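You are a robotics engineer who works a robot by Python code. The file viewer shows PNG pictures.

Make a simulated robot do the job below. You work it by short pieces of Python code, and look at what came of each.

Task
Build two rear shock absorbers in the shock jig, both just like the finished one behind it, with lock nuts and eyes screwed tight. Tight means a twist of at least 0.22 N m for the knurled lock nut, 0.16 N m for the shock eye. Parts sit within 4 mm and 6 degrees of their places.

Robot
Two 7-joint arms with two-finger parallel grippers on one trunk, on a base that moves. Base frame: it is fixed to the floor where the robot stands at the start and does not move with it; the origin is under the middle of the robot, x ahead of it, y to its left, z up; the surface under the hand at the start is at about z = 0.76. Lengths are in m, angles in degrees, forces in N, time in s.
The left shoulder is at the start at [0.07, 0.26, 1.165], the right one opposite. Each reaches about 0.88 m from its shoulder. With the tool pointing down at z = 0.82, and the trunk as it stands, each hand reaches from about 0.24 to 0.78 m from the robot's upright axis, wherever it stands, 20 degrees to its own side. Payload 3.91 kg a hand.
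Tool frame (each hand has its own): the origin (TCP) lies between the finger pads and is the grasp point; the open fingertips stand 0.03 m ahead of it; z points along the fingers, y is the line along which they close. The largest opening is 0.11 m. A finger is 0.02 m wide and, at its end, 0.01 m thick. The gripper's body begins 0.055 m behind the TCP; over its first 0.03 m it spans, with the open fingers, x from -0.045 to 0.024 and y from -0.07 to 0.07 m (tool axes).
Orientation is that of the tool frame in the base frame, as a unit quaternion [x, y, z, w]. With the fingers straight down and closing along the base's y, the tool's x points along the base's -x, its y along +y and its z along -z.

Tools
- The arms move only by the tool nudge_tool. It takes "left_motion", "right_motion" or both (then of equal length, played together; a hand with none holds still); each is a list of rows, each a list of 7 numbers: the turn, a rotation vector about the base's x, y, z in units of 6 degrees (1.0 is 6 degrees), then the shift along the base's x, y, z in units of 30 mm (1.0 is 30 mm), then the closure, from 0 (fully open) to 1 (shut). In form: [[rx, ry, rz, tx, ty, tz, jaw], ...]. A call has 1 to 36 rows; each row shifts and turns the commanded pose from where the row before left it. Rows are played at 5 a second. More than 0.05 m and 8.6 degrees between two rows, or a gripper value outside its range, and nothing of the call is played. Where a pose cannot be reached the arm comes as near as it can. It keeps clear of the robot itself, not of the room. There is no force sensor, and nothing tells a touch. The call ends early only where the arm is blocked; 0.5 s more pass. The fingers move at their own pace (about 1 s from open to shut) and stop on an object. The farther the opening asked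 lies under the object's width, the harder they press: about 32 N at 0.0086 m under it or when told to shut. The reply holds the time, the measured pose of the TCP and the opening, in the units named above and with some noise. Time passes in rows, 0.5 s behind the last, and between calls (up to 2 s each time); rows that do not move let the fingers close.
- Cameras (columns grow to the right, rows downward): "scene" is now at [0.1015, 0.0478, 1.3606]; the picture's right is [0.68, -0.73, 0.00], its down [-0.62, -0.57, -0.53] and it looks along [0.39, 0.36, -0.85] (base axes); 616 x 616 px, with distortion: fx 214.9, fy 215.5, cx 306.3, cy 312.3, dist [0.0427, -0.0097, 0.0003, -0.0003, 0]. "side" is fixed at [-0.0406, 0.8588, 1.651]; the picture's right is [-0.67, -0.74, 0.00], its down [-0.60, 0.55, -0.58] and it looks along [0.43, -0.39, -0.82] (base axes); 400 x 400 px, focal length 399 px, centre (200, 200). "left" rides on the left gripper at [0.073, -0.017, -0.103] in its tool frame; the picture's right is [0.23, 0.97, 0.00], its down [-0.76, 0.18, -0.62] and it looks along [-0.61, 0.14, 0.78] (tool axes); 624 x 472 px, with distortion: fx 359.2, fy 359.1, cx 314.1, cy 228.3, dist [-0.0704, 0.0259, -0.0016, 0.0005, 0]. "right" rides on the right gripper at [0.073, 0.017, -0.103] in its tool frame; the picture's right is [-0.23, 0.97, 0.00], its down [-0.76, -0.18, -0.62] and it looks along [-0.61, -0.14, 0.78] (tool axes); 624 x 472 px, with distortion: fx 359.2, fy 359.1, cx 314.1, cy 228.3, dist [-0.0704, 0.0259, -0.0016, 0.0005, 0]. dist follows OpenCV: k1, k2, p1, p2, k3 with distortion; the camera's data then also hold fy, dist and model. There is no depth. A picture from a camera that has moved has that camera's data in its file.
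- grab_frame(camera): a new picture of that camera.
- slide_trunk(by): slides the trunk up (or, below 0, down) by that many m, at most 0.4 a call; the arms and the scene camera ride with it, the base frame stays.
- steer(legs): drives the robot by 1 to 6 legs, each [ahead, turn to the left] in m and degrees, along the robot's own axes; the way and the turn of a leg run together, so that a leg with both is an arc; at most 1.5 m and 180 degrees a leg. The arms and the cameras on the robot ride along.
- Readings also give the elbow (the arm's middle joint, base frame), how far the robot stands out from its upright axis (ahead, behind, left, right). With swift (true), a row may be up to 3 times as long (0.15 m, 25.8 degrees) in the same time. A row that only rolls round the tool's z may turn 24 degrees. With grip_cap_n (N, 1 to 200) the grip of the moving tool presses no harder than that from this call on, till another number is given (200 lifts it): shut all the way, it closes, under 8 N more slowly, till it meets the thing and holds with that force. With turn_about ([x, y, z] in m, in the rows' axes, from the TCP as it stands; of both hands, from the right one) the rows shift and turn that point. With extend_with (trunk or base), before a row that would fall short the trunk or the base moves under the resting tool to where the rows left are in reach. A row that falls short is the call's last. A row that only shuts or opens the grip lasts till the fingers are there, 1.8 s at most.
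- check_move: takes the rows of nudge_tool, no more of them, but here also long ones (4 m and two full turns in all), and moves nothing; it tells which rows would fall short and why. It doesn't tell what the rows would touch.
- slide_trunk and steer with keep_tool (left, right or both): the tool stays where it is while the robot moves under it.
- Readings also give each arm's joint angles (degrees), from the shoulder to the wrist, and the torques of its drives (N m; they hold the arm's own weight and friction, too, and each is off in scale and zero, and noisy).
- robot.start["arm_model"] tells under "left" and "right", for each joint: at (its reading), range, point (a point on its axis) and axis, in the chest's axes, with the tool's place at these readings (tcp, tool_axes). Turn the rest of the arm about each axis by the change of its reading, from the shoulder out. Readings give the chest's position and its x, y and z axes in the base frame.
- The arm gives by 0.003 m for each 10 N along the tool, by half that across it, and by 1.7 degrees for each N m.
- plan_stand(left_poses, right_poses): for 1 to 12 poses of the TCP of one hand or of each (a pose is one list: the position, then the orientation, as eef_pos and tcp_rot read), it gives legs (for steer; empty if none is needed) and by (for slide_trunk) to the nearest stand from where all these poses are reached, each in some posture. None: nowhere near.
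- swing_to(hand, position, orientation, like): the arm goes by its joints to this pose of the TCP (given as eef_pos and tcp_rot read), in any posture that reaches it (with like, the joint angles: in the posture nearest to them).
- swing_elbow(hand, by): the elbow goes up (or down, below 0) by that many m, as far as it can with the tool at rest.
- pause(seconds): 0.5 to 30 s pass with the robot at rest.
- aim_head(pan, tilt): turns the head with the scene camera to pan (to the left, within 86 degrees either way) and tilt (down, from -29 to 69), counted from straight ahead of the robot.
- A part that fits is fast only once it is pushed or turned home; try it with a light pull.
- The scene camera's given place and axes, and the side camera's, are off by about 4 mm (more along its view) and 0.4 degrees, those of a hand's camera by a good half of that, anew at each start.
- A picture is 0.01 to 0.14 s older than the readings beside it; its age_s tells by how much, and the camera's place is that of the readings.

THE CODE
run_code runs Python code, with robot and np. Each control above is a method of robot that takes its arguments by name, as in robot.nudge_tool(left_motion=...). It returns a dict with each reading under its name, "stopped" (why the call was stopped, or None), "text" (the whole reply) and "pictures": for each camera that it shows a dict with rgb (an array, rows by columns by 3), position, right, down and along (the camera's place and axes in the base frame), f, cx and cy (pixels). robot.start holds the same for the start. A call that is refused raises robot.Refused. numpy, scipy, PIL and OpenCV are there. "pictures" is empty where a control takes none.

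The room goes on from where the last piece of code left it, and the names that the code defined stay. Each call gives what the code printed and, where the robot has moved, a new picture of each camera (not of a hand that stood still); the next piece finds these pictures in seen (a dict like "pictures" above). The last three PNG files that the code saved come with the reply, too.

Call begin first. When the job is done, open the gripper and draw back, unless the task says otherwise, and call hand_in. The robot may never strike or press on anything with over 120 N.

Request:
begin()

```text
The code runs in /workdir/runs/start0.
time_s: 0.0
left_eef_pos: [0.4528, 0.4722, 1.1113]
left_tcp_rot: [0.0, 1.0, 0.0, 0.0]
left_grip_width: 0.1099
left_joint angles: [-22.7, 136.6, 20.1, 104.5, -67.1, 37.8, 130.2]
left_joint torques: [13.98, 9.42, 6.69, -4.89, -0.12, 0.05, -0.04]
left_elbow: [0.2062, 0.5129, 1.4139]
right_eef_pos: [0.3143, 0.0371, 1.1301]
right_tcp_rot: [0.001, 1.0, -0.001, 0.0]
right_grip_width: 0.1102
right_joint angles: [128.8, -3.2, -80.9, 114.2, -77.2, 37.4, -145.0]
right_joint torques: [13.64, 6.46, 5.47, -3.94, -0.03, -0.06, 0.01]
right_elbow: [0.359, -0.2084, 1.4037]
trunk travel left (down, up): [-0.675, 0.265]
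robot x, y, heading: [0.0012, -0.0017, 0.0]
stands out: [0.505, 0.284, 0.595, 0.323]
chest position: [0.0001, 0.001, 1.1644]
chest axes: [[1.0, 0.0, -0.0001], [0.0, 1.0, -0.0002], [0.0001, 0.0002, 1.0]]
head pan, tilt: [42.8, 57.7]
at 0 s; pictures: scene, right, left, side
```

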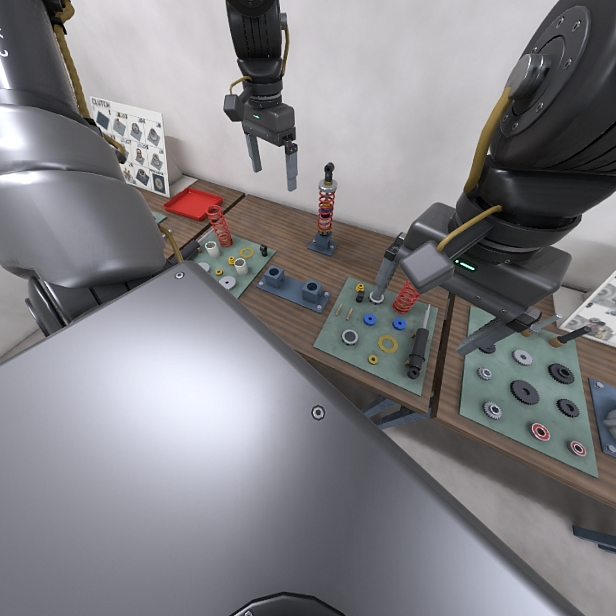

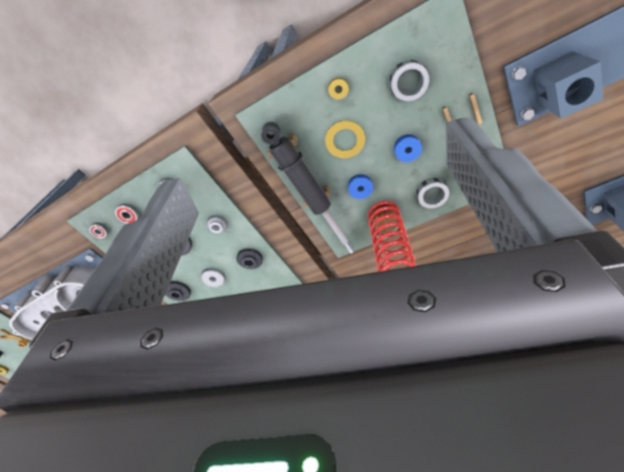

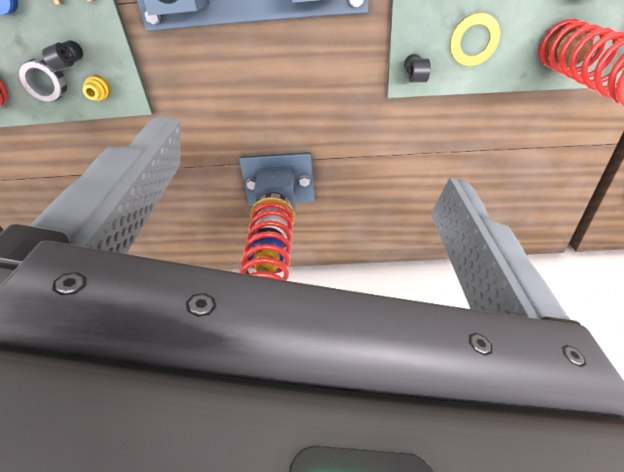

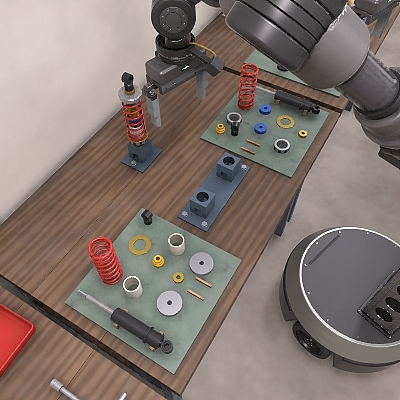

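```python
import cv2, json
from PIL import Image
s=robot.start
print(s.keys())
for k,v in s['pictures'].items():
    print(k,{a:b for a,b in v.items() if a!='rgb'})
print(s['arm_model'])
print(s['text'])
def save(img,name,crop=None,sc=2):
    a=img['rgb'] if isinstance(img,dict) else img
    a=np.asarray(a)
    if crop: a=a[crop[1]:crop[3],crop[0]:crop[2]]
    a=cv2.resize(a,None,fx=sc,fy=sc,interpolation=cv2.INTER_CUBIC)
    Image.fromarray(a).save(name)
save(s['pictures']['side'],'a.png',(50,50,350,380),4)
save(s['pictures']['scene'],'b.png',(170,150,460,410),4)
```

```text
dict_keys(['stopped', 'text', 'time_s', 'left_eef_pos', 'left_tcp_rot', 'left_grip_width', 'left_joint angles', 'left_joint torques', 'left_elbow', 'right_eef_pos', 'right_tcp_rot', 'right_grip_width', 'right_joint angles', 'right_joint torques', 'right_elbow', 'trunk travel left (down, up)', 'robot x, y, heading', 'stands out', 'chest position', 'chest axes', 'head pan, tilt', 'pictures', 'arm_model'])
scene {'position': array([0.1015, 0.0478, 1.3606]), 'right': array([ 6.797e-01, -7.335e-01,  1.000e-04]), 'down': array([-0.6202, -0.5748, -0.5338]), 'along': array([ 0.3916,  0.3628, -0.8456]), 'f': 214.9, 'cx': 306.3, 'cy': 312.3, 'fy': 215.5, 'dist': array([ 0.0427, -0.0097,  0.0003, -0.0003,  0.    ]), 'model': 'radial', 'age_s': 0.087}
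right {'position': array([0.2434, 0.0552, 1.2347]), 'right': array([2.283e-01, 9.736e-01, 8.000e-04]), 'down': array([ 0.7619, -0.1792,  0.6225]), 'along': array([ 0.6062, -0.1415, -0.7826]), 'f': 359.2, 'cx': 314.1, 'cy': 228.3, 'fy': 359.1, 'dist': array([-0.0704,  0.0259, -0.0016,  0.0005,  0.    ]), 'model': 'radial', 'age_s': 0.082}
left {'position': array([0.3798, 0.4553, 1.2142]), 'right': array([-2.273e-01,  9.739e-01, -2.000e-04]), 'down': array([0.7611, 0.1777, 0.6238]), 'along': array([ 0.6076,  0.1416, -0.7816]), 'f': 359.2, 'cx': 314.1, 'cy': 228.3, 'fy': 359.1, 'dist': array([-0.0704,  0.0259, -0.0016,  0.0005,  0.    ]), 'model': 'radial', 'age_s': 0.091}
side {'position': array([-0.0406,  0.8588,  1.651 ]), 'right': array([-0.6719, -0.7406,  0.    ]), 'down': array([-0.6046,  0.5485, -0.5775]), 'along': array([ 0.4277, -0.3881, -0.8164]), 'f': 399.4, 'cx': 200.0, 'cy': 200.0, 'age_s': 0.085}
{'left': {'at': [-22.66, 136.58, 20.12, 104.45, -67.12, 37.77, 130.22], 'range': [[-66.0, 170.0], [-23.0, 147.0], [-147.0, 147.0], [2.0, 144.0], [-84.0, 84.0], [-115.0, 115.0], [-172.0, 172.0]], 'point': [[0.0698, 0.1875, 0.0001], [0.0698, 0.2599, 0.0001], [0.1016, 0.3379, 0.0763], [0.2054, 0.5122, 0.2494], [0.4202, 0.4349, 0.1973], [0.451, 0.4712, 0.1361], [0.451, 0.4712, 0.0811]], 'axis': [[0.0, -1.0, -0.0002], [0.9229, 0.0001, -0.3851], [-0.2797, -0.6872, -0.6705], [0.0689, 0.6822, -0.7279], [-0.5098, -0.6031, -0.6134], [-0.7633, 0.6461, -0.0009], [-0.0015, -0.0004, 1.0]], 'slides': [False, False, False, False, False, False, False], 'tcp': [0.4512, 0.4713, -0.0539], 'tool_axes': [[-1.0, 0.0005, -0.0015], [0.0005, 1.0, 0.0004], [0.0015, 0.0004, -1.0]]}, 'right': {'at': [128.82, -3.2, -80.88, 114.2, -77.24, 37.39, -145.01], 'range': [[-66.0, 170.0], [-23.0, 147.0], [-147.0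, 147.0], [2.0, 144.0], [-84.0, 84.0], [-115.0, 115.0], [-172.0, 172.0]], 'point': [[0.0698, -0.1881, 0.0], [0.0698, -0.2604, 0.0], [0.1581, -0.2541, 0.0711], [0.3597, -0.2088, 0.2397], [0.2758, 0.0087, 0.2178], [0.3144, 0.0357, 0.1563], [0.3144, 0.0357, 0.1013]], 'axis': [[0.0, -1.0, -0.0002], [0.627, 0.0002, -0.779], [0.7778, 0.0557, 0.626], [-0.6122, -0.1585, 0.7747], [0.6511, 0.455, 0.6076], [-0.5729, 0.8197, 0.0001], [0.0003, 0.0003, -1.0]], 'slides': [False, False, False, False, False, False, False], 'tcp': [0.3145, 0.0358, -0.0337], 'tool_axes': [[-1.0, 0.0008, -0.0003], [0.0008, 1.0, 0.0003], [0.0003, 0.0003, -1.0]]}}
time_s: 0.0
left_eef_pos: [0.4528, 0.4722, 1.1113]
left_tcp_rot: [0.0, 1.0, 0.0, 0.0]
left_grip_width: 0.1099
left_joint angles: [-22.7, 136.6, 20.1, 104.5, -67.1, 37.8, 130.2]
left_joint torques: [13.98, 9.42, 6.69, -4.89, -0.12, 0.05, -0.04]
left_elbow: [0.2062, 0.5129, 1.4139]
right_eef_pos: [0.3143, 0.0371, 1.1301]
right_tcp_rot: [0.001, 1.0, -0.001, 0.0]
right_grip_width: 0.1102
right_joint angles: [128.8, -3.2, -80.9, 114.2, -77.2, 37.4, -145.0]
right_joint torques: [13.64, 6.46, 5.47, -3.94, -0.03, -0.06, 0.01]
right_elbow: [0.359, -0.2084, 1.4037]
trunk travel left (down, up): [-0.675, 0.265]
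robot x, y, heading: [0.0012, -0.0017, 0.0]
stands out: [0.505, 0.284, 0.595, 0.323]
chest position: [0.0001, 0.001, 1.1644]
chest axes: [[1.0, 0.0, -0.0001], [0.0, 1.0, -0.0002], [0.0001, 0.0002, 1.0]]
head pan, tilt: [42.8, 57.7]
at 0 s; pictures: a.png, b.png
```

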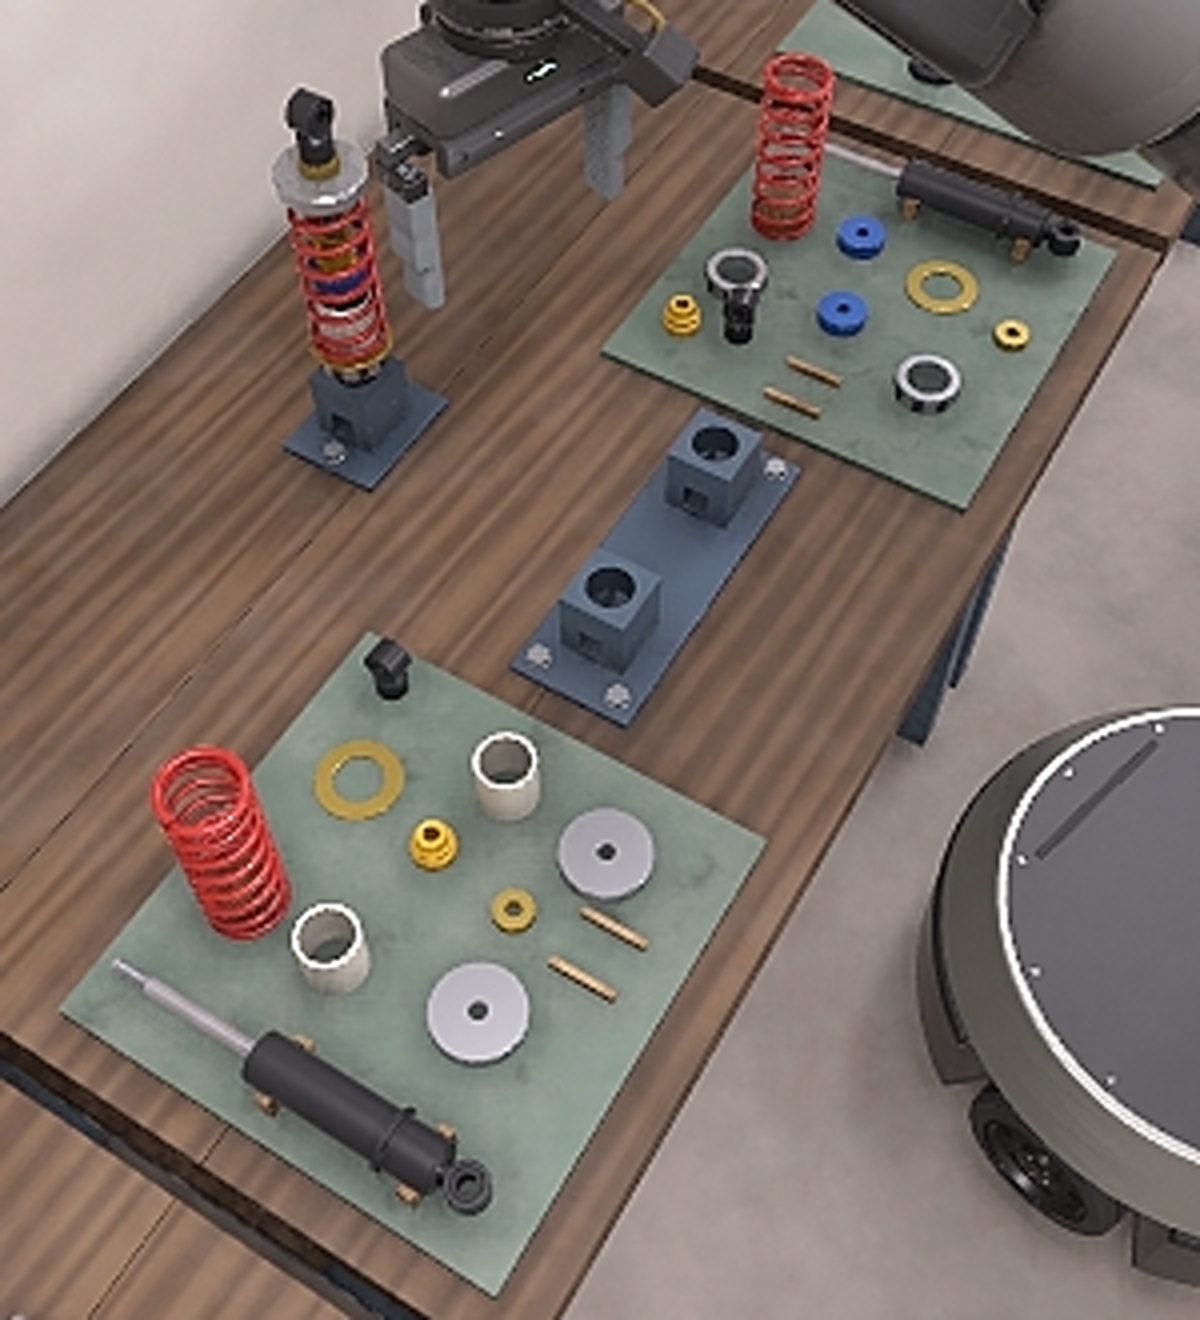

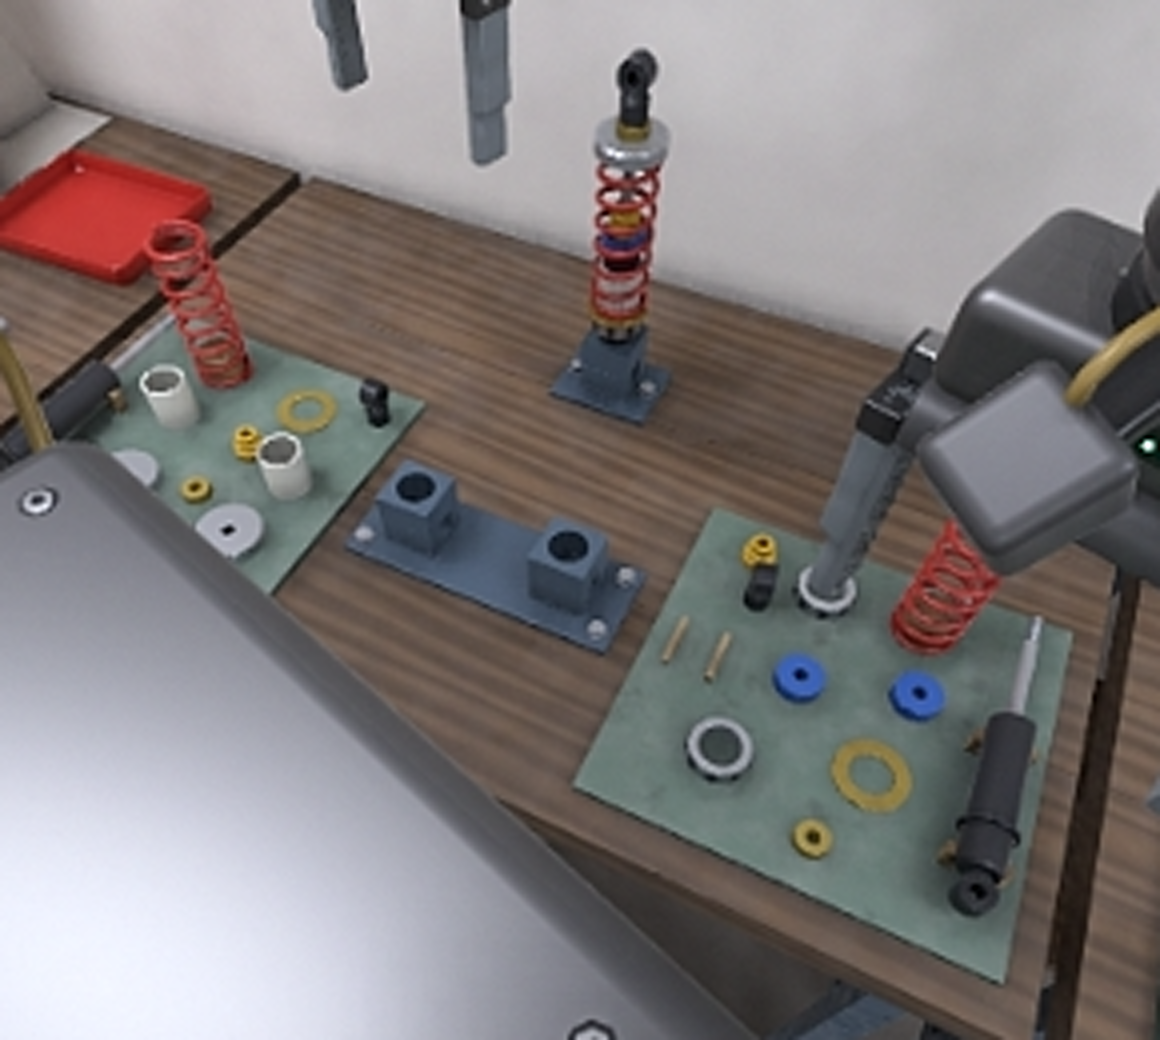

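```python
from scipy.spatial.transform import Rotation as Rot, Slerp
np.set_printoptions(precision=4,suppress=True,linewidth=160)
def Kd(c):
    K=np.array([[c['f'],0,c['cx']],[0,c.get('fy',c['f']),c['cy']],[0,0,1.]])
    return K,np.array(c.get('dist',np.zeros(5)),float)
def camR(c):
    M=np.array([c['right'],c['down'],c['along']],float).T
    U,_,Vt=np.linalg.svd(M); return U@Vt
def ray(c,uv):
    K,d=Kd(c)
    p=cv2.undistortPointsIter(np.array([[uv]],float),K,d,None,None,(3,50,1e-9))[0,0]
    v=camR(c)@np.array([p[0],p[1],1.]); return np.array(c['position'],float),v/np.linalg.norm(v)
def onz(c,uv,z):
    o,v=ray(c,uv); return o+v*(z-o[2])/v[2]
def proj(c,P):
    K,d=Kd(c); P=np.atleast_2d(np.array(P,float))
    Q=(P-c['position'])@camR(c)
    return cv2.projectPoints(Q,np.zeros(3),np.zeros(3),K,d)[0][:,0]
def tri(*obs):
    A=np.zeros((3,3));b=np.zeros(3);rs=[]
    for c,uv in obs:
        o,v=ray(c,uv);M=np.eye(3)-np.outer(v,v);A+=M;b+=M@o;rs.append((o,M))
    P=np.linalg.solve(A,b)
    return P,[round(float(np.linalg.norm(M@(P-o))),4) for o,M in rs]
S=s['pictures']
sd=lambda x,y:(50+x/4-0.375,50+y/4-0.375)
sc_=lambda x,y:(170+x/4-0.375,150+y/4-0.375)
for n,a,b in [('jigL',(611,587),(415,487)),('jigR',(715,443),(568,545)),('ref eye',(310,110),(637,72)),('blue1',(842,308),(799,675)),('blue2',(861,232),(917,692)),('nutR',(1011,332),(812,836)),('washR',(942,287),(871,776)),('collar',(928,378),(720,745)),('nutL',(513,908),(195,487)),('plate',(606,851),(228,528)),('washL',(359,780),(306,410)),('springL',(201,790),(177,238)),('matR corner',(963,510),(576,786)),('matR c2',(602,352),(713,510)),('matR c3',(1116,256),(1003,978)),('matL c',(370,632),(426,404))]:
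    print(n,*tri((S['side'],sd(*a)),(S['scene'],sc_(*b))))
```

```text
jigL [0.3889 0.4598 0.8359] [0.0016, 0.0016]
jigR [0.4298 0.3276 0.8355] [0.0019, 0.0019]
ref eye [0.6474 0.4646 1.0529] [0.001, 0.001]
blue1 [0.484  0.1351 0.7926] [0.0036, 0.0036]
blue2 [0.5319 0.0618 0.7921] [0.0034, 0.0034]
nutR [0.3839 0.0567 0.7893] [0.0036, 0.0036]
washR [0.4553 0.0508 0.7809] [0.0033, 0.0033]
collar [0.3924 0.1433 0.7956] [0.0027, 0.0027]
nutL [0.2808 0.6349 0.7922] [0.0017, 0.0017]
plate [0.2706 0.5717 0.7961] [0.0012, 0.0012]
washL [0.4123 0.6482 0.7847] [0.0014, 0.0014]
springL [0.3933 0.7451 0.9216] [0.001, 0.001]
matR corner [0.3034 0.2038 0.7765] [0.0022, 0.0022]
matR c2 [0.5839 0.2901 0.7778] [0.0025, 0.0025]
matR c3 [ 0.3912 -0.0841  0.7756] [0.0012, 0.0012]
matL c [0.4987 0.5746 0.7804] [0.0009, 0.0009]
at 0 s; pictures: none, as the robot has not moved
```

```python
r=robot.slide_trunk(by=0.15); print(r['text'])
r=robot.aim_head(pan=86,tilt=55); a=robot.grab_frame(camera='scene'); save(a['pictures']['scene'],'a.png',None,1)
r=robot.aim_head(pan=-60,tilt=50); a=robot.grab_frame(camera='scene'); save(a['pictures']['scene'],'b.png',None,1)
r=robot.aim_head(pan=10,tilt=50)
print(a.keys())
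```

```text
time_s: 2.4
left_eef_pos: [0.4512, 0.4729, 1.2595]
left_tcp_rot: [0.0, 1.0, 0.0, -0.001]
left_grip_width: 0.1099
left_joint angles: [-22.5, 136.6, 20.1, 104.3, -67.3, 38.0, 130.0]
left_joint torques: [14.79, 10.71, 6.78, -5.05, -0.22, 0.05, -0.11]
left_elbow: [0.205, 0.513, 1.5639]
right_eef_pos: [0.3146, 0.0376, 1.281]
right_tcp_rot: [0.002, 1.0, -0.001, 0.0]
right_grip_width: 0.1102
right_joint angles: [129.0, -3.2, -80.9, 114.0, -77.3, 37.6, -145.2]
right_joint torques: [14.46, 5.46, 5.8, -4.25, -0.12, 0.08, -0.02]
right_elbow: [0.36, -0.2093, 1.5541]
trunk travel left (down, up): [-0.825, 0.115]
robot x, y, heading: [0.0012, -0.0017, 0.0]
stands out: [0.506, 0.284, 0.595, 0.323]
chest position: [0.0011, 0.0007, 1.3134]
chest axes: [[1.0, 0.0, -0.0004], [0.0, 1.0, -0.0004], [0.0004, 0.0004, 1.0]]
head pan, tilt: [42.8, 57.7]
dict_keys(['stopped', 'text', 'taken', 'pictures'])
at 8 s; pictures: scene, right, left, side, a.png, b.png
```

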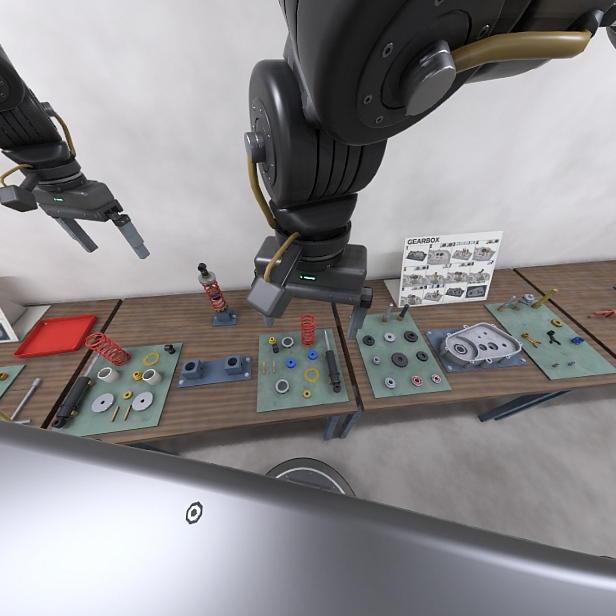

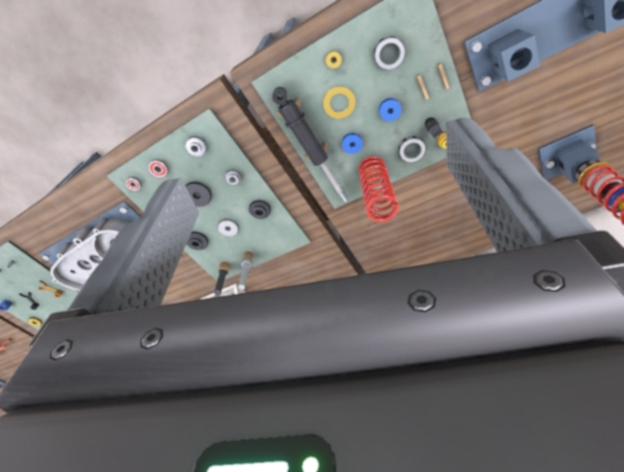

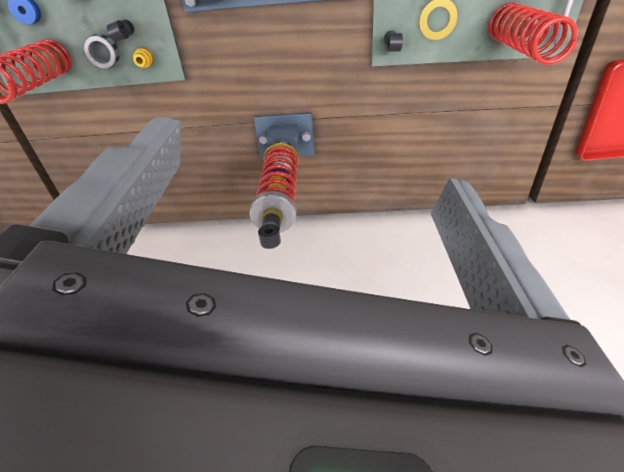

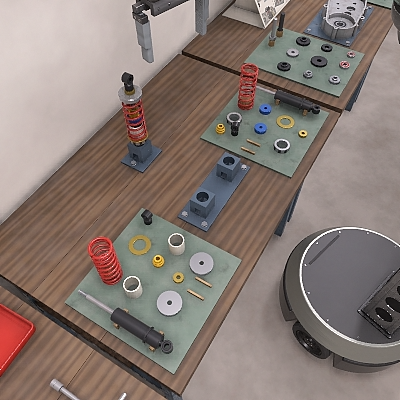

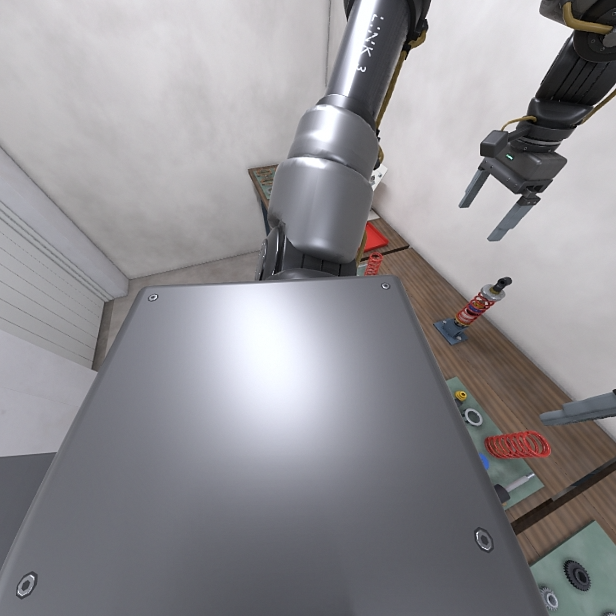

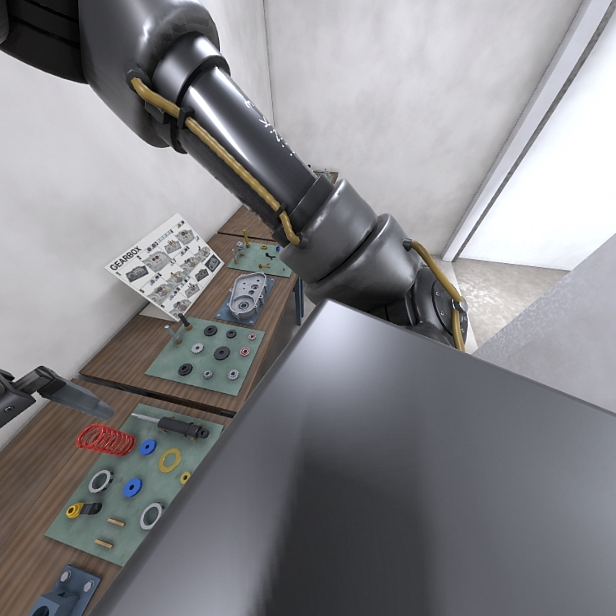

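```python
e1=onz(S['side'],sd(1120,338),0.775);e2=onz(S['side'],sd(566,1305),0.775)
print(e1,e2,np.degrees(np.arctan2(*(e2-e1)[1::-1]))-90)
m1=onz(S['side'],sd(1116,256),0.778);m2=onz(S['side'],sd(495,1295),0.778)
print(m1,m2,np.degrees(np.arctan2(*(m2-m1)[1::-1]))-90)
```

```text
[ 0.3352 -0.0145  0.775 ] [0.1037 0.7524 0.775 ] 16.796251750699497
[ 0.3913 -0.0821  0.778 ] [0.1312 0.7765 0.778 ] 16.850661191785406
at 8 s; pictures: none, as the robot has not moved
```

```python
r=robot.steer(legs=[[0,-68.6],[-0.261,0],[0,85.45]]); print(r['text'])
r=robot.aim_head(pan=0,tilt=50)
```

```text
time_s: 17.0
left_eef_pos: [0.2011, 0.8321, 1.2603]
left_tcp_rot: [-0.143, 0.99, 0.0, 0.001]
left_grip_width: 0.1099
left_joint angles: [-22.5, 136.7, 20.2, 104.3, -67.3, 38.0, 130.0]
left_joint torques: [13.46, 9.69, 6.01, -4.79, -0.14, 0.07, -0.02]
left_elbow: [-0.0459, 0.8004, 1.5621]
right_eef_pos: [0.1938, 0.3753, 1.2811]
right_tcp_rot: [-0.143, 0.99, 0.0, 0.0]
right_grip_width: 0.1102
right_joint angles: [129.0, -3.2, -80.9, 113.9, -77.3, 37.6, -145.2]
right_joint torques: [13.24, 5.86, 5.49, -3.81, 0.0, -0.12, 0.03]
right_elbow: [0.3037, 0.1517, 1.5541]
trunk travel left (down, up): [-0.823, 0.117]
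robot x, y, heading: [-0.0977, 0.2477, 16.4]
stands out: [0.506, 0.284, 0.594, 0.323]
chest position: [-0.0978, 0.251, 1.3122]
chest axes: [[0.9589, 0.2837, -0.0004], [-0.2837, 0.9589, 0.0002], [0.0004, -0.0001, 1.0]]
head pan, tilt: [10.0, 49.9]
at 18 s; pictures: scene, right, left, side
```

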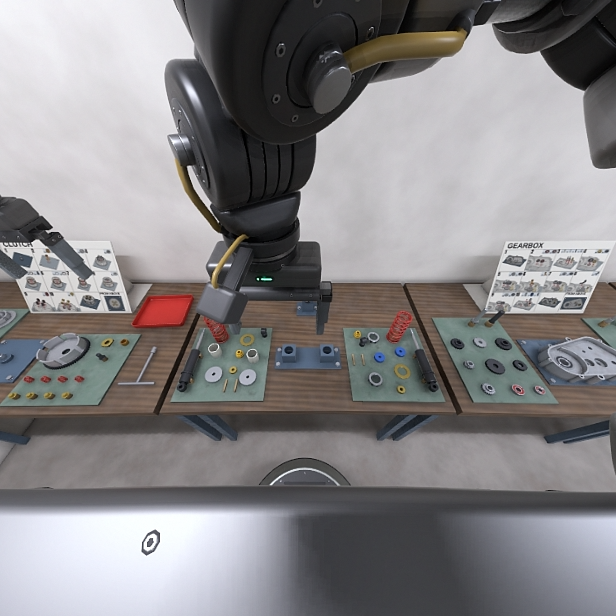

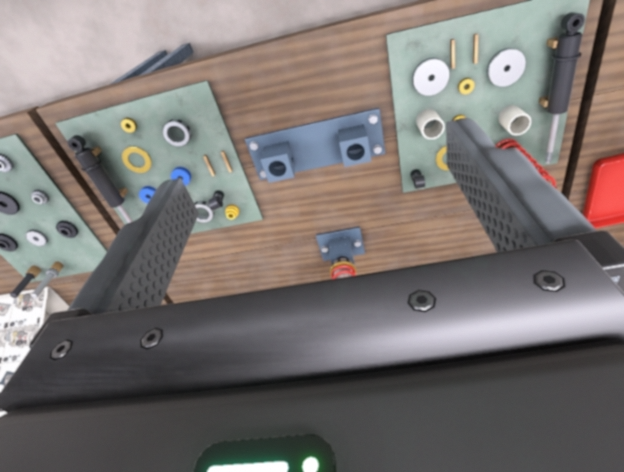

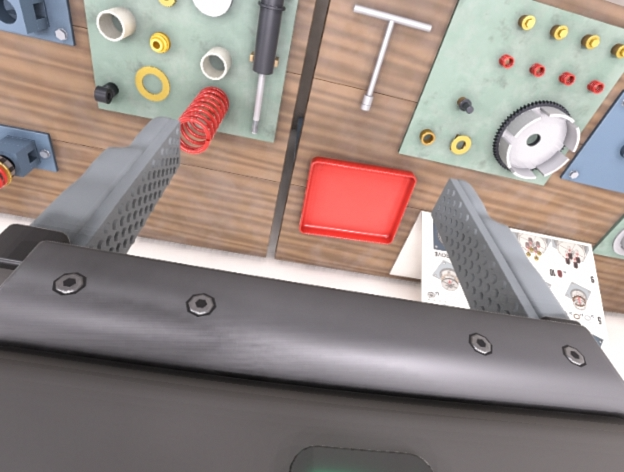

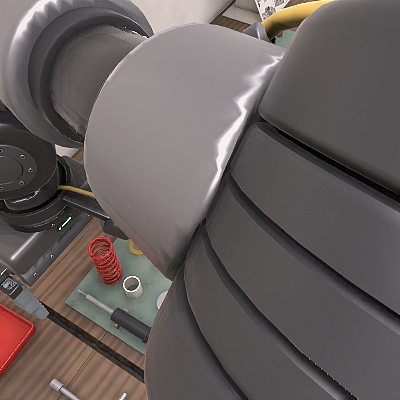

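```python
WA=np.radians(16.85); RW=Rot.from_euler('z',WA); RWm=RW.as_matrix(); OW=np.array([-0.0977,0.2477,0])
toW=lambda p:(np.array(p,float)-OW)@RWm
toB=lambda p:RWm@np.array(p,float)+OW
def camW(c):
    d=dict(c); d['position']=toW(c['position'])
    for k in('right','down','along'): d[k]=np.array(c[k],float)@RWm
    return d
def poseW(r,h): return toW(r[h+'_eef_pos']), RW.inv()*Rot.from_quat(r[h+'_tcp_rot'])
R0=Rot.from_quat([0,1,0,0])
rs=[robot.pause(seconds=0.5) for i in range(8)]
for h in('left','right'):
    P=np.array([poseW(r,h)[0] for r in rs]); print(h,P.mean(0),P.std(0))
    E=np.array([(poseW(r,h)[1]*R0.inv()).as_rotvec(degrees=True) for r in rs]); print(E.mean(0),E.std(0))
    print(np.array([r[h+'_joint torques'] for r in rs]).std(0), np.array([r[h+'_joint angles'] for r in rs]).std(0), np.array([r[h+'_grip_width'] for r in rs]).std(0))
print(rs[0]['left_tcp_rot'],rs[0]['left_joint angles'])
for i in range(3):
    c=robot.grab_frame(camera='left'); print(c['taken'],c['text'],{k:v for k,v in c['pictures']['left'].items() if k!='rgb'})
```

```text
left [0.4554 0.4729 1.2601] [0. 0. 0.]
[-0.0168 -0.1133 -0.4116] [0. 0. 0.]
[0.1956 0.1845 0.1854 0.2058 0.032  0.0387 0.0352] [0. 0. 0. 0. 0. 0. 0.] 0.0
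right [0.3157 0.0379 1.2812] [0. 0. 0.]
[ 0.      0.     -0.4116] [0. 0. 0.]
[0.2476 0.2392 0.4516 0.2293 0.0344 0.0432 0.0369] [0. 0. 0. 0. 0. 0. 0.] 0.0
[-0.143, 0.99, 0.0, 0.001] [-22.5, 136.7, 20.1, 104.2, -67.3, 38.0, 130.0]
 taken {'position': array([0.1369, 0.7937, 1.3651]), 'right': array([-0.4922,  0.8704, -0.0002]), 'down': array([0.6796, 0.3844, 0.6247]), 'along': array([ 0.5439,  0.3074, -0.7809]), 'f': 359.2, 'cx': 314.1, 'cy': 228.3, 'fy': 359.1, 'dist': array([-0.0704,  0.0259, -0.0016,  0.0005,  0.    ]), 'model': 'radial', 'age_s': 0.071}
 taken {'position': array([0.1369, 0.7937, 1.3651]), 'right': array([-0.4922,  0.8704, -0.0002]), 'down': array([0.6796, 0.3844, 0.6247]), 'along': array([ 0.5439,  0.3074, -0.7809]), 'f': 359.2, 'cx': 314.1, 'cy': 228.3, 'fy': 359.1, 'dist': array([-0.0704,  0.0259, -0.0016,  0.0005,  0.    ]), 'model': 'radial', 'age_s': 0.071}
 taken {'position': array([0.1369, 0.7937, 1.3651]), 'right': array([-0.4922,  0.8704, -0.0002]), 'down': array([0.6796, 0.3844, 0.6247]), 'along': array([ 0.5439,  0.3074, -0.7809]), 'f': 359.2, 'cx': 314.1, 'cy': 228.3, 'fy': 359.1, 'dist': array([-0.0704,  0.0259, -0.0016,  0.0005,  0.    ]), 'model': 'radial', 'age_s': 0.071}
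at 22 s; pictures: scene, side
```

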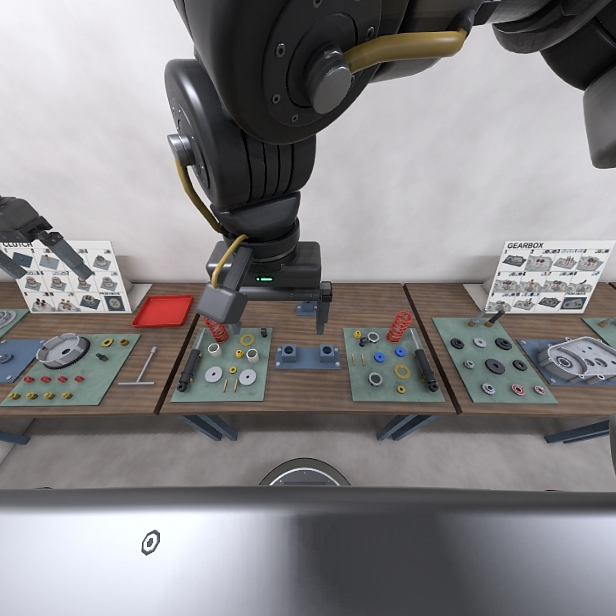

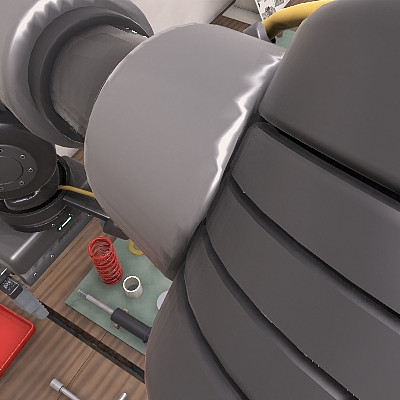

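```python
CMD={}; JAW={'left':0.,'right':0.}; LAST={'r':rs[-1]}; LOG=[]
def sync(h,r=None):
    r=r or LAST['r']; p,R=poseW(r,h); CMD[h]=[p.copy(),R]
sync('left');sync('right')
def ori(yaw=0,pitch=0,roll=0):
    # yaw about z, pitch>0: fingers lean forward(+u), roll about the tool's own axis (counter-clockwise seen from behind/above)
    return Rot.from_euler('z',yaw,degrees=True)*Rot.from_euler('y',-pitch,degrees=True)*Rot.from_euler('z',roll,degrees=True)*R0
def mkrows(h,way,step=0.03,astep=7.5,start=None):
    p,R=start or CMD[h]; j=JAW[h]; rows=[]
    for w in way:
        tp=np.array(w[0],float) if w[0] is not None else p; tR=w[1] if len(w)>1 and w[1] is not None else R
        if len(w)>2 and w[2] is not None: j=w[2]
        d=tp-p; rv=(tR*R.inv()).as_rotvec(degrees=True)
        n=max(1,int(np.ceil(max(np.linalg.norm(d)/step,np.linalg.norm(rv)/astep)-1e-9)))
        for i in range(n): rows.append(list(RWm@rv/n/6)+list(RWm@d/n/0.03)+[j])
        p,R=tp,tR
    return rows,p,R,j
def applyrows(h,rows):
    p,R=CMD[h]
    for w in rows:
        R=Rot.from_rotvec(np.array(w[:3])@RWm*6,degrees=True)*R; p=p+np.array(w[3:6])@RWm*0.03
    CMD[h]=[p,R]; JAW[h]=rows[-1][6]
class Stop(Exception): pass
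def play(h,rows,quiet=False,raise_=True,**kw):
    for i in range(0,len(rows),36):
        ch=[[float(x) for x in w] for w in rows[i:i+36]]
        r=robot.nudge_tool(**{h+'_motion':ch},**kw); LAST['r']=r; applyrows(h,ch)
        LOG.append((h,CMD[h][0].copy(),CMD[h][1],r))
        if r['stopped']:
            print('STOPPED',r['stopped']); print(r['text']); sync(h)
            if raise_: raise Stop(r['stopped'])
            return r
    if not quiet: rep(h)
    return r
def rep(h):
    r=LAST['r']; p,R=poseW(r,h)
    print(h,'p',p,'err mm',np.round((p-CMD[h][0])*1e3,1),'rot err',np.round((R*CMD[h][1].inv()).as_rotvec(degrees=True),1),'w',r[h+'_grip_width'],'q',r[h+'_joint angles'])
def go(h,*way,step=0.03,astep=7.5,**kw):
    rows,p,R,j=mkrows(h,way,step,astep); return play(h,rows,**kw)
def chk(h,*way):
    rows,p,R,j=mkrows(h,way,0.15,25)
    r=robot.check_move(**{h+'_motion':[[float(x) for x in w] for w in rows]}); print(r['text']); return r
def grab(cam): return camW(robot.grab_frame(camera=cam)['pictures'][cam])
r=robot.slide_trunk(by=-0.08); LAST['r']=r
for h in CMD: CMD[h][0][2]-=0.08; rep(h)
r=go('right',([0.42,-0.25,1.15],ori()))
print(r['pictures'].keys(), r['text'])
r=go('left',([0.42,0.25,1.15],ori()))
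```

```text
left p [0.4549 0.4726 1.1813] err mm [-0.5 -0.3  1.2] rot err [0. 0. 0.] w 0.1099 q [-22.4, 136.8, 19.9, 104.2, -67.1, 38.1, 130.0]
right p [0.314  0.0381 1.2004] err mm [-1.7  0.2 -0.8] rot err [0. 0. 0.] w 0.1102 q [129.0, -3.2, -80.8, 114.0, -77.3, 37.6, -145.1]
right p [ 0.4026 -0.2058  1.1569] err mm [-17.4  44.2   6.9] rot err [ 0.2 -0.3 -0.3] w 0.1102 q [155.7, 17.0, -146.4, 129.1, -32.5, 33.4, -172.7]
dict_keys([]) time_s: 26.8
left_eef_pos: [0.201, 0.8303, 1.1812]
left_tcp_rot: [-0.143, 0.99, 0.0, 0.001]
left_grip_width: 0.1099
left_joint angles: [-22.5, 136.8, 20.0, 104.3, -67.1, 38.1, 130.1]
left_joint torques: [13.74, 9.77, 6.21, -5.0, -0.21, 0.01, 0.01]
left_elbow: [-0.0449, 0.8006, 1.4849]
right_eef_pos: [0.3473, 0.1674, 1.1569]
right_tcp_rot: [-0.144, 0.99, 0.002, 0.002]
right_grip_width: 0.1102
right_joint angles: [155.7, 17.0, -146.4, 129.1, -32.5, 33.4, -172.7]
right_joint torques: [12.78, -0.66, 3.35, -4.81, -0.15, -0.15, -0.02]
right_elbow: [0.2353, -0.0194, 1.5593]
right hand out of reach, approached as far as the arm can: row 10 (row 10: joint 3, 7 at its end (1 is at the shoulder); short by 0.021 m and 0.0 degrees)
right joints allow a turn about the tool's z of: [340.0, 0.0]
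trunk travel left (down, up): [-0.743, 0.197]
robot x, y, heading: [-0.0977, 0.2477, 16.3]
stands out: [0.506, 0.284, 0.593, 0.429]
chest position: [-0.0984, 0.2502, 1.2341]
chest axes: [[0.9592, 0.2826, -0.0002], [-0.2826, 0.9592, 0.0004], [0.0003, -0.0004, 1.0]]
head pan, tilt: [0.0, 49.9]
left p [0.4211 0.2769 1.1514] err mm [ 1.1 26.9  1.4] rot err [-0.2 -0.3  0.2] w 0.1099 q [-44.4, 139.1, 65.3, 126.5, -75.3, 30.7, 172.6]
at 29 s; pictures: scene, right, left, side
```

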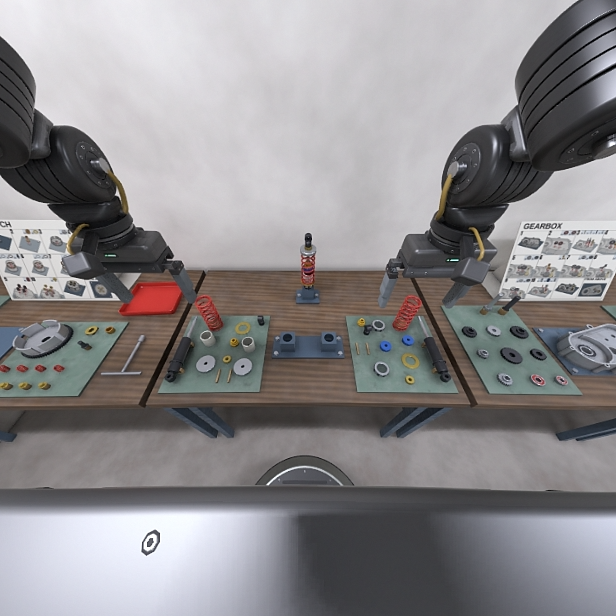

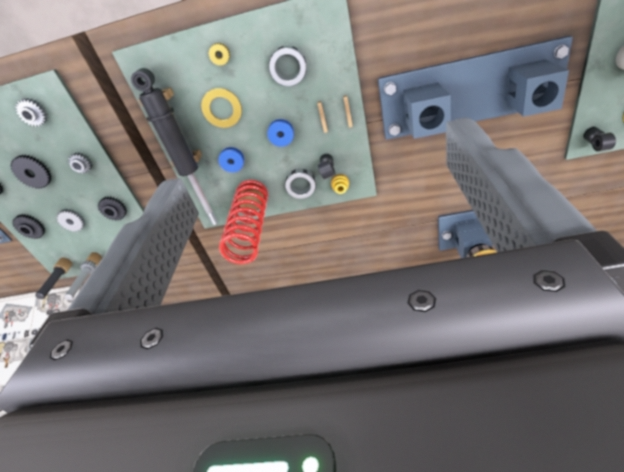

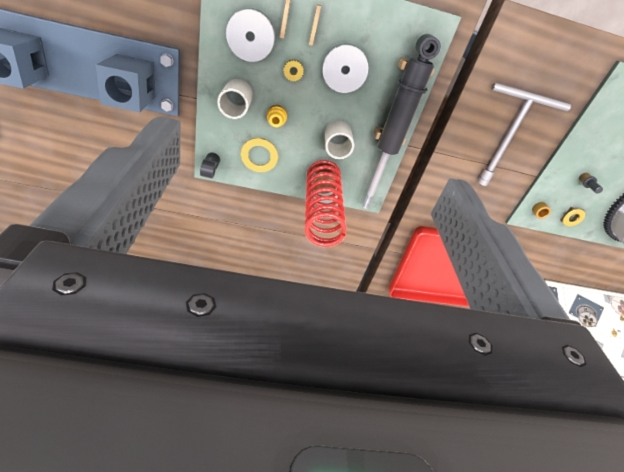

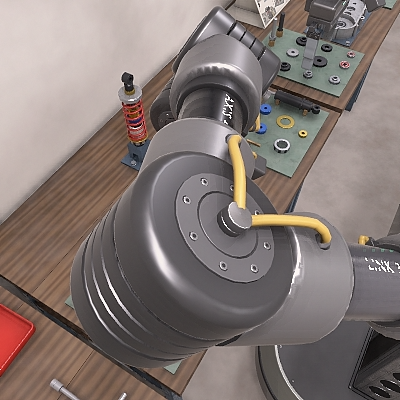

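```python
print(r['text']); print([k for k in r.keys()])
AM=s['arm_model']
def expm_(a,th):
    K=np.array([[0,-a[2],a[1]],[a[2],0,-a[0]],[-a[1],a[0],0]]); return np.eye(3)+np.sin(th)*K+(1-np.cos(th))*K@K
MOD={h:dict(at=np.array(AM[h]['at']),rng=np.array(AM[h]['range']),pt=np.array(AM[h]['point']),ax=np.array([np.array(a)/np.linalg.norm(a) for a in AM[h]['axis']]),tcp=np.array(AM[h]['tcp']),R=Rot.from_matrix(np.array(AM[h]['tool_axes']).T).as_matrix()) for h in AM}
def chestW(r=None):
    r=r or LAST['r']; return toW(r['chest position']), RWm.T@np.array(r['chest axes']).T
def fk(h,q,ch=None,full=False):
    m=MOD[h]; cp,cR=ch or chestW(); R=cR.copy(); t=cp.copy(); P=[];A=[]
    for i in range(7):
        P.append(R@m['pt'][i]+t); A.append(R@m['ax'][i])
        E=expm_(m['ax'][i],np.radians(q[i]-m['at'][i])); t=t+R@(m['pt'][i]-E@m['pt'][i]); R=R@E
    p=R@m['tcp']+t; Rt=R@m['R']
    return (p,Rt,np.array(P),np.array(A)) if full else (p,Rt)
def jac(h,q,ch=None):
    p,R,P,A=fk(h,q,ch,True); return np.vstack([np.cross(A,p-P).T,A.T])
def ik(h,p,R,q0,ch=None,it=120,mid=0.15):
    m=MOD[h]; q=np.array(q0,float); Rm=R.as_matrix(); c=m['rng'].mean(1); hw=(m['rng'][:,1]-m['rng'][:,0])/2
    for k in range(it):
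        pp,RR,P,A=fk(h,q,ch,True); J=np.vstack([np.cross(A,pp-P).T,A.T*0.3])
        e=np.r_[p-pp,0.3*Rot.from_matrix(Rm@RR.T).as_rotvec()]
        Ji=J.T@np.linalg.inv(J@J.T+1e-4*np.eye(6)); x=(q-c)/hw
        dq=Ji@e+(np.eye(7)-Ji@J)@(-mid*x**5*(k<it-15))
        n=np.abs(dq).max()
        if n>0.3: dq*=0.3/n
        q=np.clip(q+np.degrees(dq),m['rng'][:,0],m['rng'][:,1])
    return q,np.linalg.norm(e),float(np.min(hw-np.abs(q-c)))
def iks(h,p,R,ch=None,n=12,show=True):
    m=MOD[h]; out=[]; g=np.random.default_rng(0)
    for i in range(n):
        q,e,mg=ik(h,np.array(p,float),R,g.uniform(m['rng'][:,0],m['rng'][:,1])*0.8,ch,80)
        if e<1e-3 and not any(np.abs(q-o[0]).max()<25 for o in out): out.append((q,mg,fk(h,q,ch,True)[2][3]))
    out.sort(key=lambda o:-o[1])
    if show:
        for o in out: print('  ',np.round(o[0]),'margin',round(o[1]),'elbow',np.round(o[2],2))
    return out
for h in CMD:
    sync(h); print(fk(h,r[h+'_joint angles'])[0],CMD[h][0])
for p in ([0.528,0.06,0.95],[0.528,-0.07,1.05],[0.45,0.25,0.80]):
  for yaw in (0,90,180,-90):
    print(p,yaw); iks('left',p,ori(yaw))
```

```text
time_s: 29.0
left_eef_pos: [0.225, 0.6348, 1.1514]
left_tcp_rot: [-0.148, 0.989, -0.001, 0.003]
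left_grip_width: 0.1099
left_joint angles: [-44.4, 139.1, 65.3, 126.5, -75.3, 30.7, 172.6]
left_joint torques: [15.45, 3.73, 6.54, -4.52, 0.13, 0.02, -0.11]
left_elbow: [0.0459, 0.7993, 1.4409]
left hand out of reach, approached as far as the arm can: row 8 (row 8: joint 7 at its end (1 is at the shoulder); short by 0.028 m and 0.0 degrees)
right_eef_pos: [0.3473, 0.1681, 1.1574]
right_tcp_rot: [-0.144, 0.99, 0.002, 0.002]
right_grip_width: 0.1102
right_joint angles: [155.8, 17.0, -146.3, 129.0, -32.6, 33.6, -172.7]
right_joint torques: [12.5, -1.32, 3.0, -3.95, -0.07, -0.04, 0.02]
right_elbow: [0.2335, -0.0206, 1.5554]
left joints allow a turn about the tool's z of: [340.0, 0.0]
trunk travel left (down, up): [-0.743, 0.197]
robot x, y, heading: [-0.0977, 0.2477, 16.3]
stands out: [0.464, 0.284, 0.563, 0.428]
chest position: [-0.0996, 0.2508, 1.2325]
chest axes: [[0.9591, 0.2831, 0.0005], [-0.2831, 0.9591, 0.0001], [-0.0004, -0.0003, 1.0]]
head pan, tilt: [0.1, 49.9]
['stopped', 'text', 'time_s', 'left_eef_pos', 'left_tcp_rot', 'left_grip_width', 'left_joint angles', 'left_joint torques', 'left_elbow', 'left hand out of reach, approached as far as the arm can', 'right_eef_pos', 'right_tcp_rot', 'right_grip_width', 'right_joint angles', 'right_joint torques', 'right_elbow', "left joints allow a turn about the tool's z of", 'trunk travel left (down, up)', 'robot x, y, heading', 'stands out', 'chest position', 'chest axes', 'head pan, tilt', 'pictures']
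[0.4199 0.2768 1.1509] [0.4211 0.2769 1.1514]
[ 0.4019 -0.206   1.1575] [ 0.4028 -0.2052  1.1574]
[0.528, 0.06, 0.95] 0
   [  97.    7. -106.   88.  -75.    8.  172.] margin 0 elbow [0.45 0.28 1.27]
[0.528, 0.06, 0.95] 90
   [ 102.    5. -115.   90.  -66.   12.  -95.] margin 18 elbow [0.44 0.27 1.3 ]
[0.528, 0.06, 0.95] 180
   [ 102.    5. -114.   90.  -67.   12.   -5.] margin 17 elbow [0.44 0.27 1.3 ]
[0.528, 0.06, 0.95] -90
   [ 102.    5. -114.   90.  -67.   12.   85.] margin 17 elbow [0.44 0.27 1.3 ]
[0.528, -0.07, 1.05] 0
   [ 123.  -18. -133.   77.  -41.   41. -167.] margin 5 elbow [0.38 0.12 1.41]
   [ 108.  -14. -105.   67.  -79.   24.  171.] margin 1 elbow [0.41 0.14 1.34]
[0.528, -0.07, 1.05] 90
   [ 114.  -15. -116.   72.  -66.   32.  -92.] margin 8 elbow [0.4  0.14 1.37]
[0.528, -0.07, 1.05] 180
   [ 114.  -15. -116.   72.  -66.   32.   -2.] margin 8 elbow [0.4  0.14 1.37]
[0.528, -0.07, 1.05] -90
   [ 114.  -15. -115.   71.  -67.   32.   87.] margin 8 elbow [0.4  0.14 1.37]
[0.45, 0.25, 0.8] 0
   [  75.   36. -104.  106.  -71.  -17.  158.] margin 13 elbow [0.38 0.46 1.14]
[0.45, 0.25, 0.8] 90
   [  79.   35. -111.  106.  -66.  -15. -110.] margin 18 elbow [0.39 0.45 1.16]
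[0.45, 0.25, 0.8] 180
   [  79.   35. -109.  106.  -67.  -16.  -21.] margin 17 elbow [0.39 0.46 1.16]
[0.45, 0.25, 0.8] -90
   [  79.   35. -109.  106.  -67.  -16.   69.] margin 17 elbow [0.39 0.46 1.16]
at 29 s; pictures: none, as the robot has not moved
```

```python
def play(h,rows,quiet=False,raise_=True,**kw):
    for i in range(0,len(rows),36):
        ch=[[float(x) for x in w] for w in rows[i:i+36]]
        r=robot.nudge_tool(**{h+'_motion':ch},**kw); LAST['r']=r; applyrows(h,ch)
        LOG.append((h,CMD[h][0].copy(),CMD[h][1],r))
        odd=[k for k in r if 'reach' in k or 'short' in k or 'block' in k]
        if r['stopped'] or odd:
            print('STOPPED',r['stopped'],[(k,r[k]) for k in odd]); rep(h); sync(h)
            if raise_: raise Stop(r['stopped'])
            return r
    if not quiet: rep(h)
    return r
def swing(h,p,R,like=None):
    kw={} if like is None else {'like':[float(x) for x in like]}
    r=robot.swing_to(hand=h,position=[float(x) for x in toB(p)],orientation=[float(x) for x in (RW*R).as_quat()],**kw); LAST['r']=r
    CMD[h]=[np.array(p,float),R]; LOG.append((h,CMD[h][0].copy(),R,r))
    if r['stopped']: print(r['text'])
    rep(h); return r
for h,sg in(('left',1),('right',-1)):
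    print(h); iks(h,[0.45,0.27*sg,1.10],ori(180))
for roll in (0,90,180,-90):
  for yaw in (0,-38,-70):
    print('horiz',yaw,roll); iks('left',np.array([0.776,-0.008,0.95])-0.1*np.array([np.cos(np.radians(yaw)),np.sin(np.radians(yaw)),0]),ori(yaw,90,roll),n=8)
```

```text
left
   [ 128.   38. -117.  122.  -72.   23.   -9.] margin 12 elbow [0.33 0.47 1.41]
   [-44. 146.  49. 123. -60.  25.  -8.] margin 1 elbow [0.31 0.45 1.45]
right
   [ 128.   38. -118.  121.  -72.   23.  -11.] margin 12 elbow [ 0.32 -0.47  1.41]
   [-45. 146.  49. 122. -60.  25. -10.] margin 1 elbow [ 0.31 -0.45  1.45]
horiz 0 0
   [ 32.  -7. -58.  73.  55. -23.   8.] margin 16 elbow [0.28 0.19 0.93]
   [  85.  -17. -138.   70.  -65.  -79. -160.] margin 6 elbow [0.42 0.13 1.18]
horiz -38 0
   [ 35.  18. -47.  82.  -1.  -6.  37.] margin 41 elbow [0.3  0.36 0.95]
   [ 25.  -8.   5.  79. -40. -16.   1.] margin 15 elbow [0.26 0.21 0.91]
horiz -70 0
   [ 64.  17. -91.  38.  16.  50.  78.] margin 36 elbow [0.4  0.34 1.07]
   [ 61.  17. -68.  37. -19.  50.  47.] margin 35 elbow [0.4  0.34 1.06]
   [ 60.  -7.  91.  16. -46. -78. -73.] margin 14 elbow [0.4  0.25 1.04]
horiz 0 90
   [ 30.  -9. -54.  73.  53. -20.  95.] margin 14 elbow [0.27 0.18 0.92]
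   [  85.   -8. -133.   78.  -30.  -87. -108.] margin 14 elbow [0.44 0.19 1.18]
   [  83.   -5. -138.   79.   12.  -87. -144.] margin 9 elbow [0.44 0.21 1.17]
horiz -38 90
   [ 28.   8. -23.  81. -19.  -8. 111.] margin 31 elbow [0.27 0.3  0.91]
horiz -70 90
   [ 62.  13. -56.  27. -39.  50. 118.] margin 25 elbow [0.41 0.32 1.07]
   [  62.    9. -106.   17.   46.   54. -163.] margin 9 elbow [0.4  0.29 1.05]
horiz 0 180
   [  85.   -8. -133.   77.  -34.  -86.  -14.] margin 14 elbow [0.44 0.18 1.18]
   [  42.   -2.  -80.   70.   66.  -37. -158.] margin 14 elbow [0.33 0.22 0.96]
   [ 18. -23. -23.  78.  30.  -6. 162.] margin 0 elbow [0.21 0.1  0.92]
horiz -38 180
   [  56.   26.  -90.   81.   27.  -10. -118.] margin 49 elbow [0.36 0.4  1.03]
   [  42.   23.  -63.   82.   10.   -6. -133.] margin 39 elbow [0.32 0.38 0.98]
   [ 28. -21.  30.  76. -54. -27. 165.] margin 2 elbow [0.26 0.14 0.93]
horiz -70 180
   [ 64.  17. -96.  36.  24.  50. -96.] margin 34 elbow [0.4  0.34 1.07]
horiz 0 -90
   [  85.   -8. -133.   77.  -32.  -86.   74.] margin 14 elbow [0.44 0.18 1.18]
   [ 29.  -9. -52.  74.  52. -19. -86.] margin 14 elbow [0.27 0.18 0.92]
horiz -38 -90
   [ 38.  21. -54.  82.   4.  -6. -48.] margin 44 elbow [0.31 0.37 0.96]
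   [ 26.   2. -13.  81. -27. -10. -76.] margin 25 elbow [0.26 0.27 0.91]
horiz -70 -90
   [ 64.  17. -93.  37.  18.  50. -11.] margin 35 elbow [0.4  0.34 1.07]
   [ 61.  15. -61.  33. -30.  50. -53.] margin 31 elbow [0.4  0.33 1.06]
   [  60.   -5.   89.   13.  -47.  -75. -162.] margin 10 elbow [0.4  0.26 1.04]
at 29 s; pictures: none, as the robot has not moved
```

```python
swing('right',[0.47,-0.27,1.12],ori(180),[128,38,-118,121,-72,23,-11])
swing('left',[0.47,0.27,1.12],ori(180),[128,38,-118,121,-72,23,-11])
```

```text
right p [ 0.4704 -0.271   1.1208] err mm [ 0.4 -1.   0.8] rot err [-0.3 -0.2 -0.3] w 0.1102 q [131.7, 35.4, -122.0, 116.3, -70.3, 26.8, -13.9]
Traceback (most recent call last):
  File "code10", line 3, in <module>
    swing('left',[0.47,0.27,1.12],ori(180),[128,38,-118,121,-72,23,-11])
    ~~~~~^^^^^^^^^^^^^^^^^^^^^^^^^^^^^^^^^^^^^^^^^^^^^^^^^^^^^^^^^^^^^^^
  File "code9", line 16, in swing
    r=robot.swing_to(hand=h,position=[float(x) for x in toB(p)],orientation=[float(x) for x in (RW*R).as_quat()],**kw); LAST['r']=r
Refused: it found no way there; nothing moved
at 33 s; pictures: scene, right, side
```

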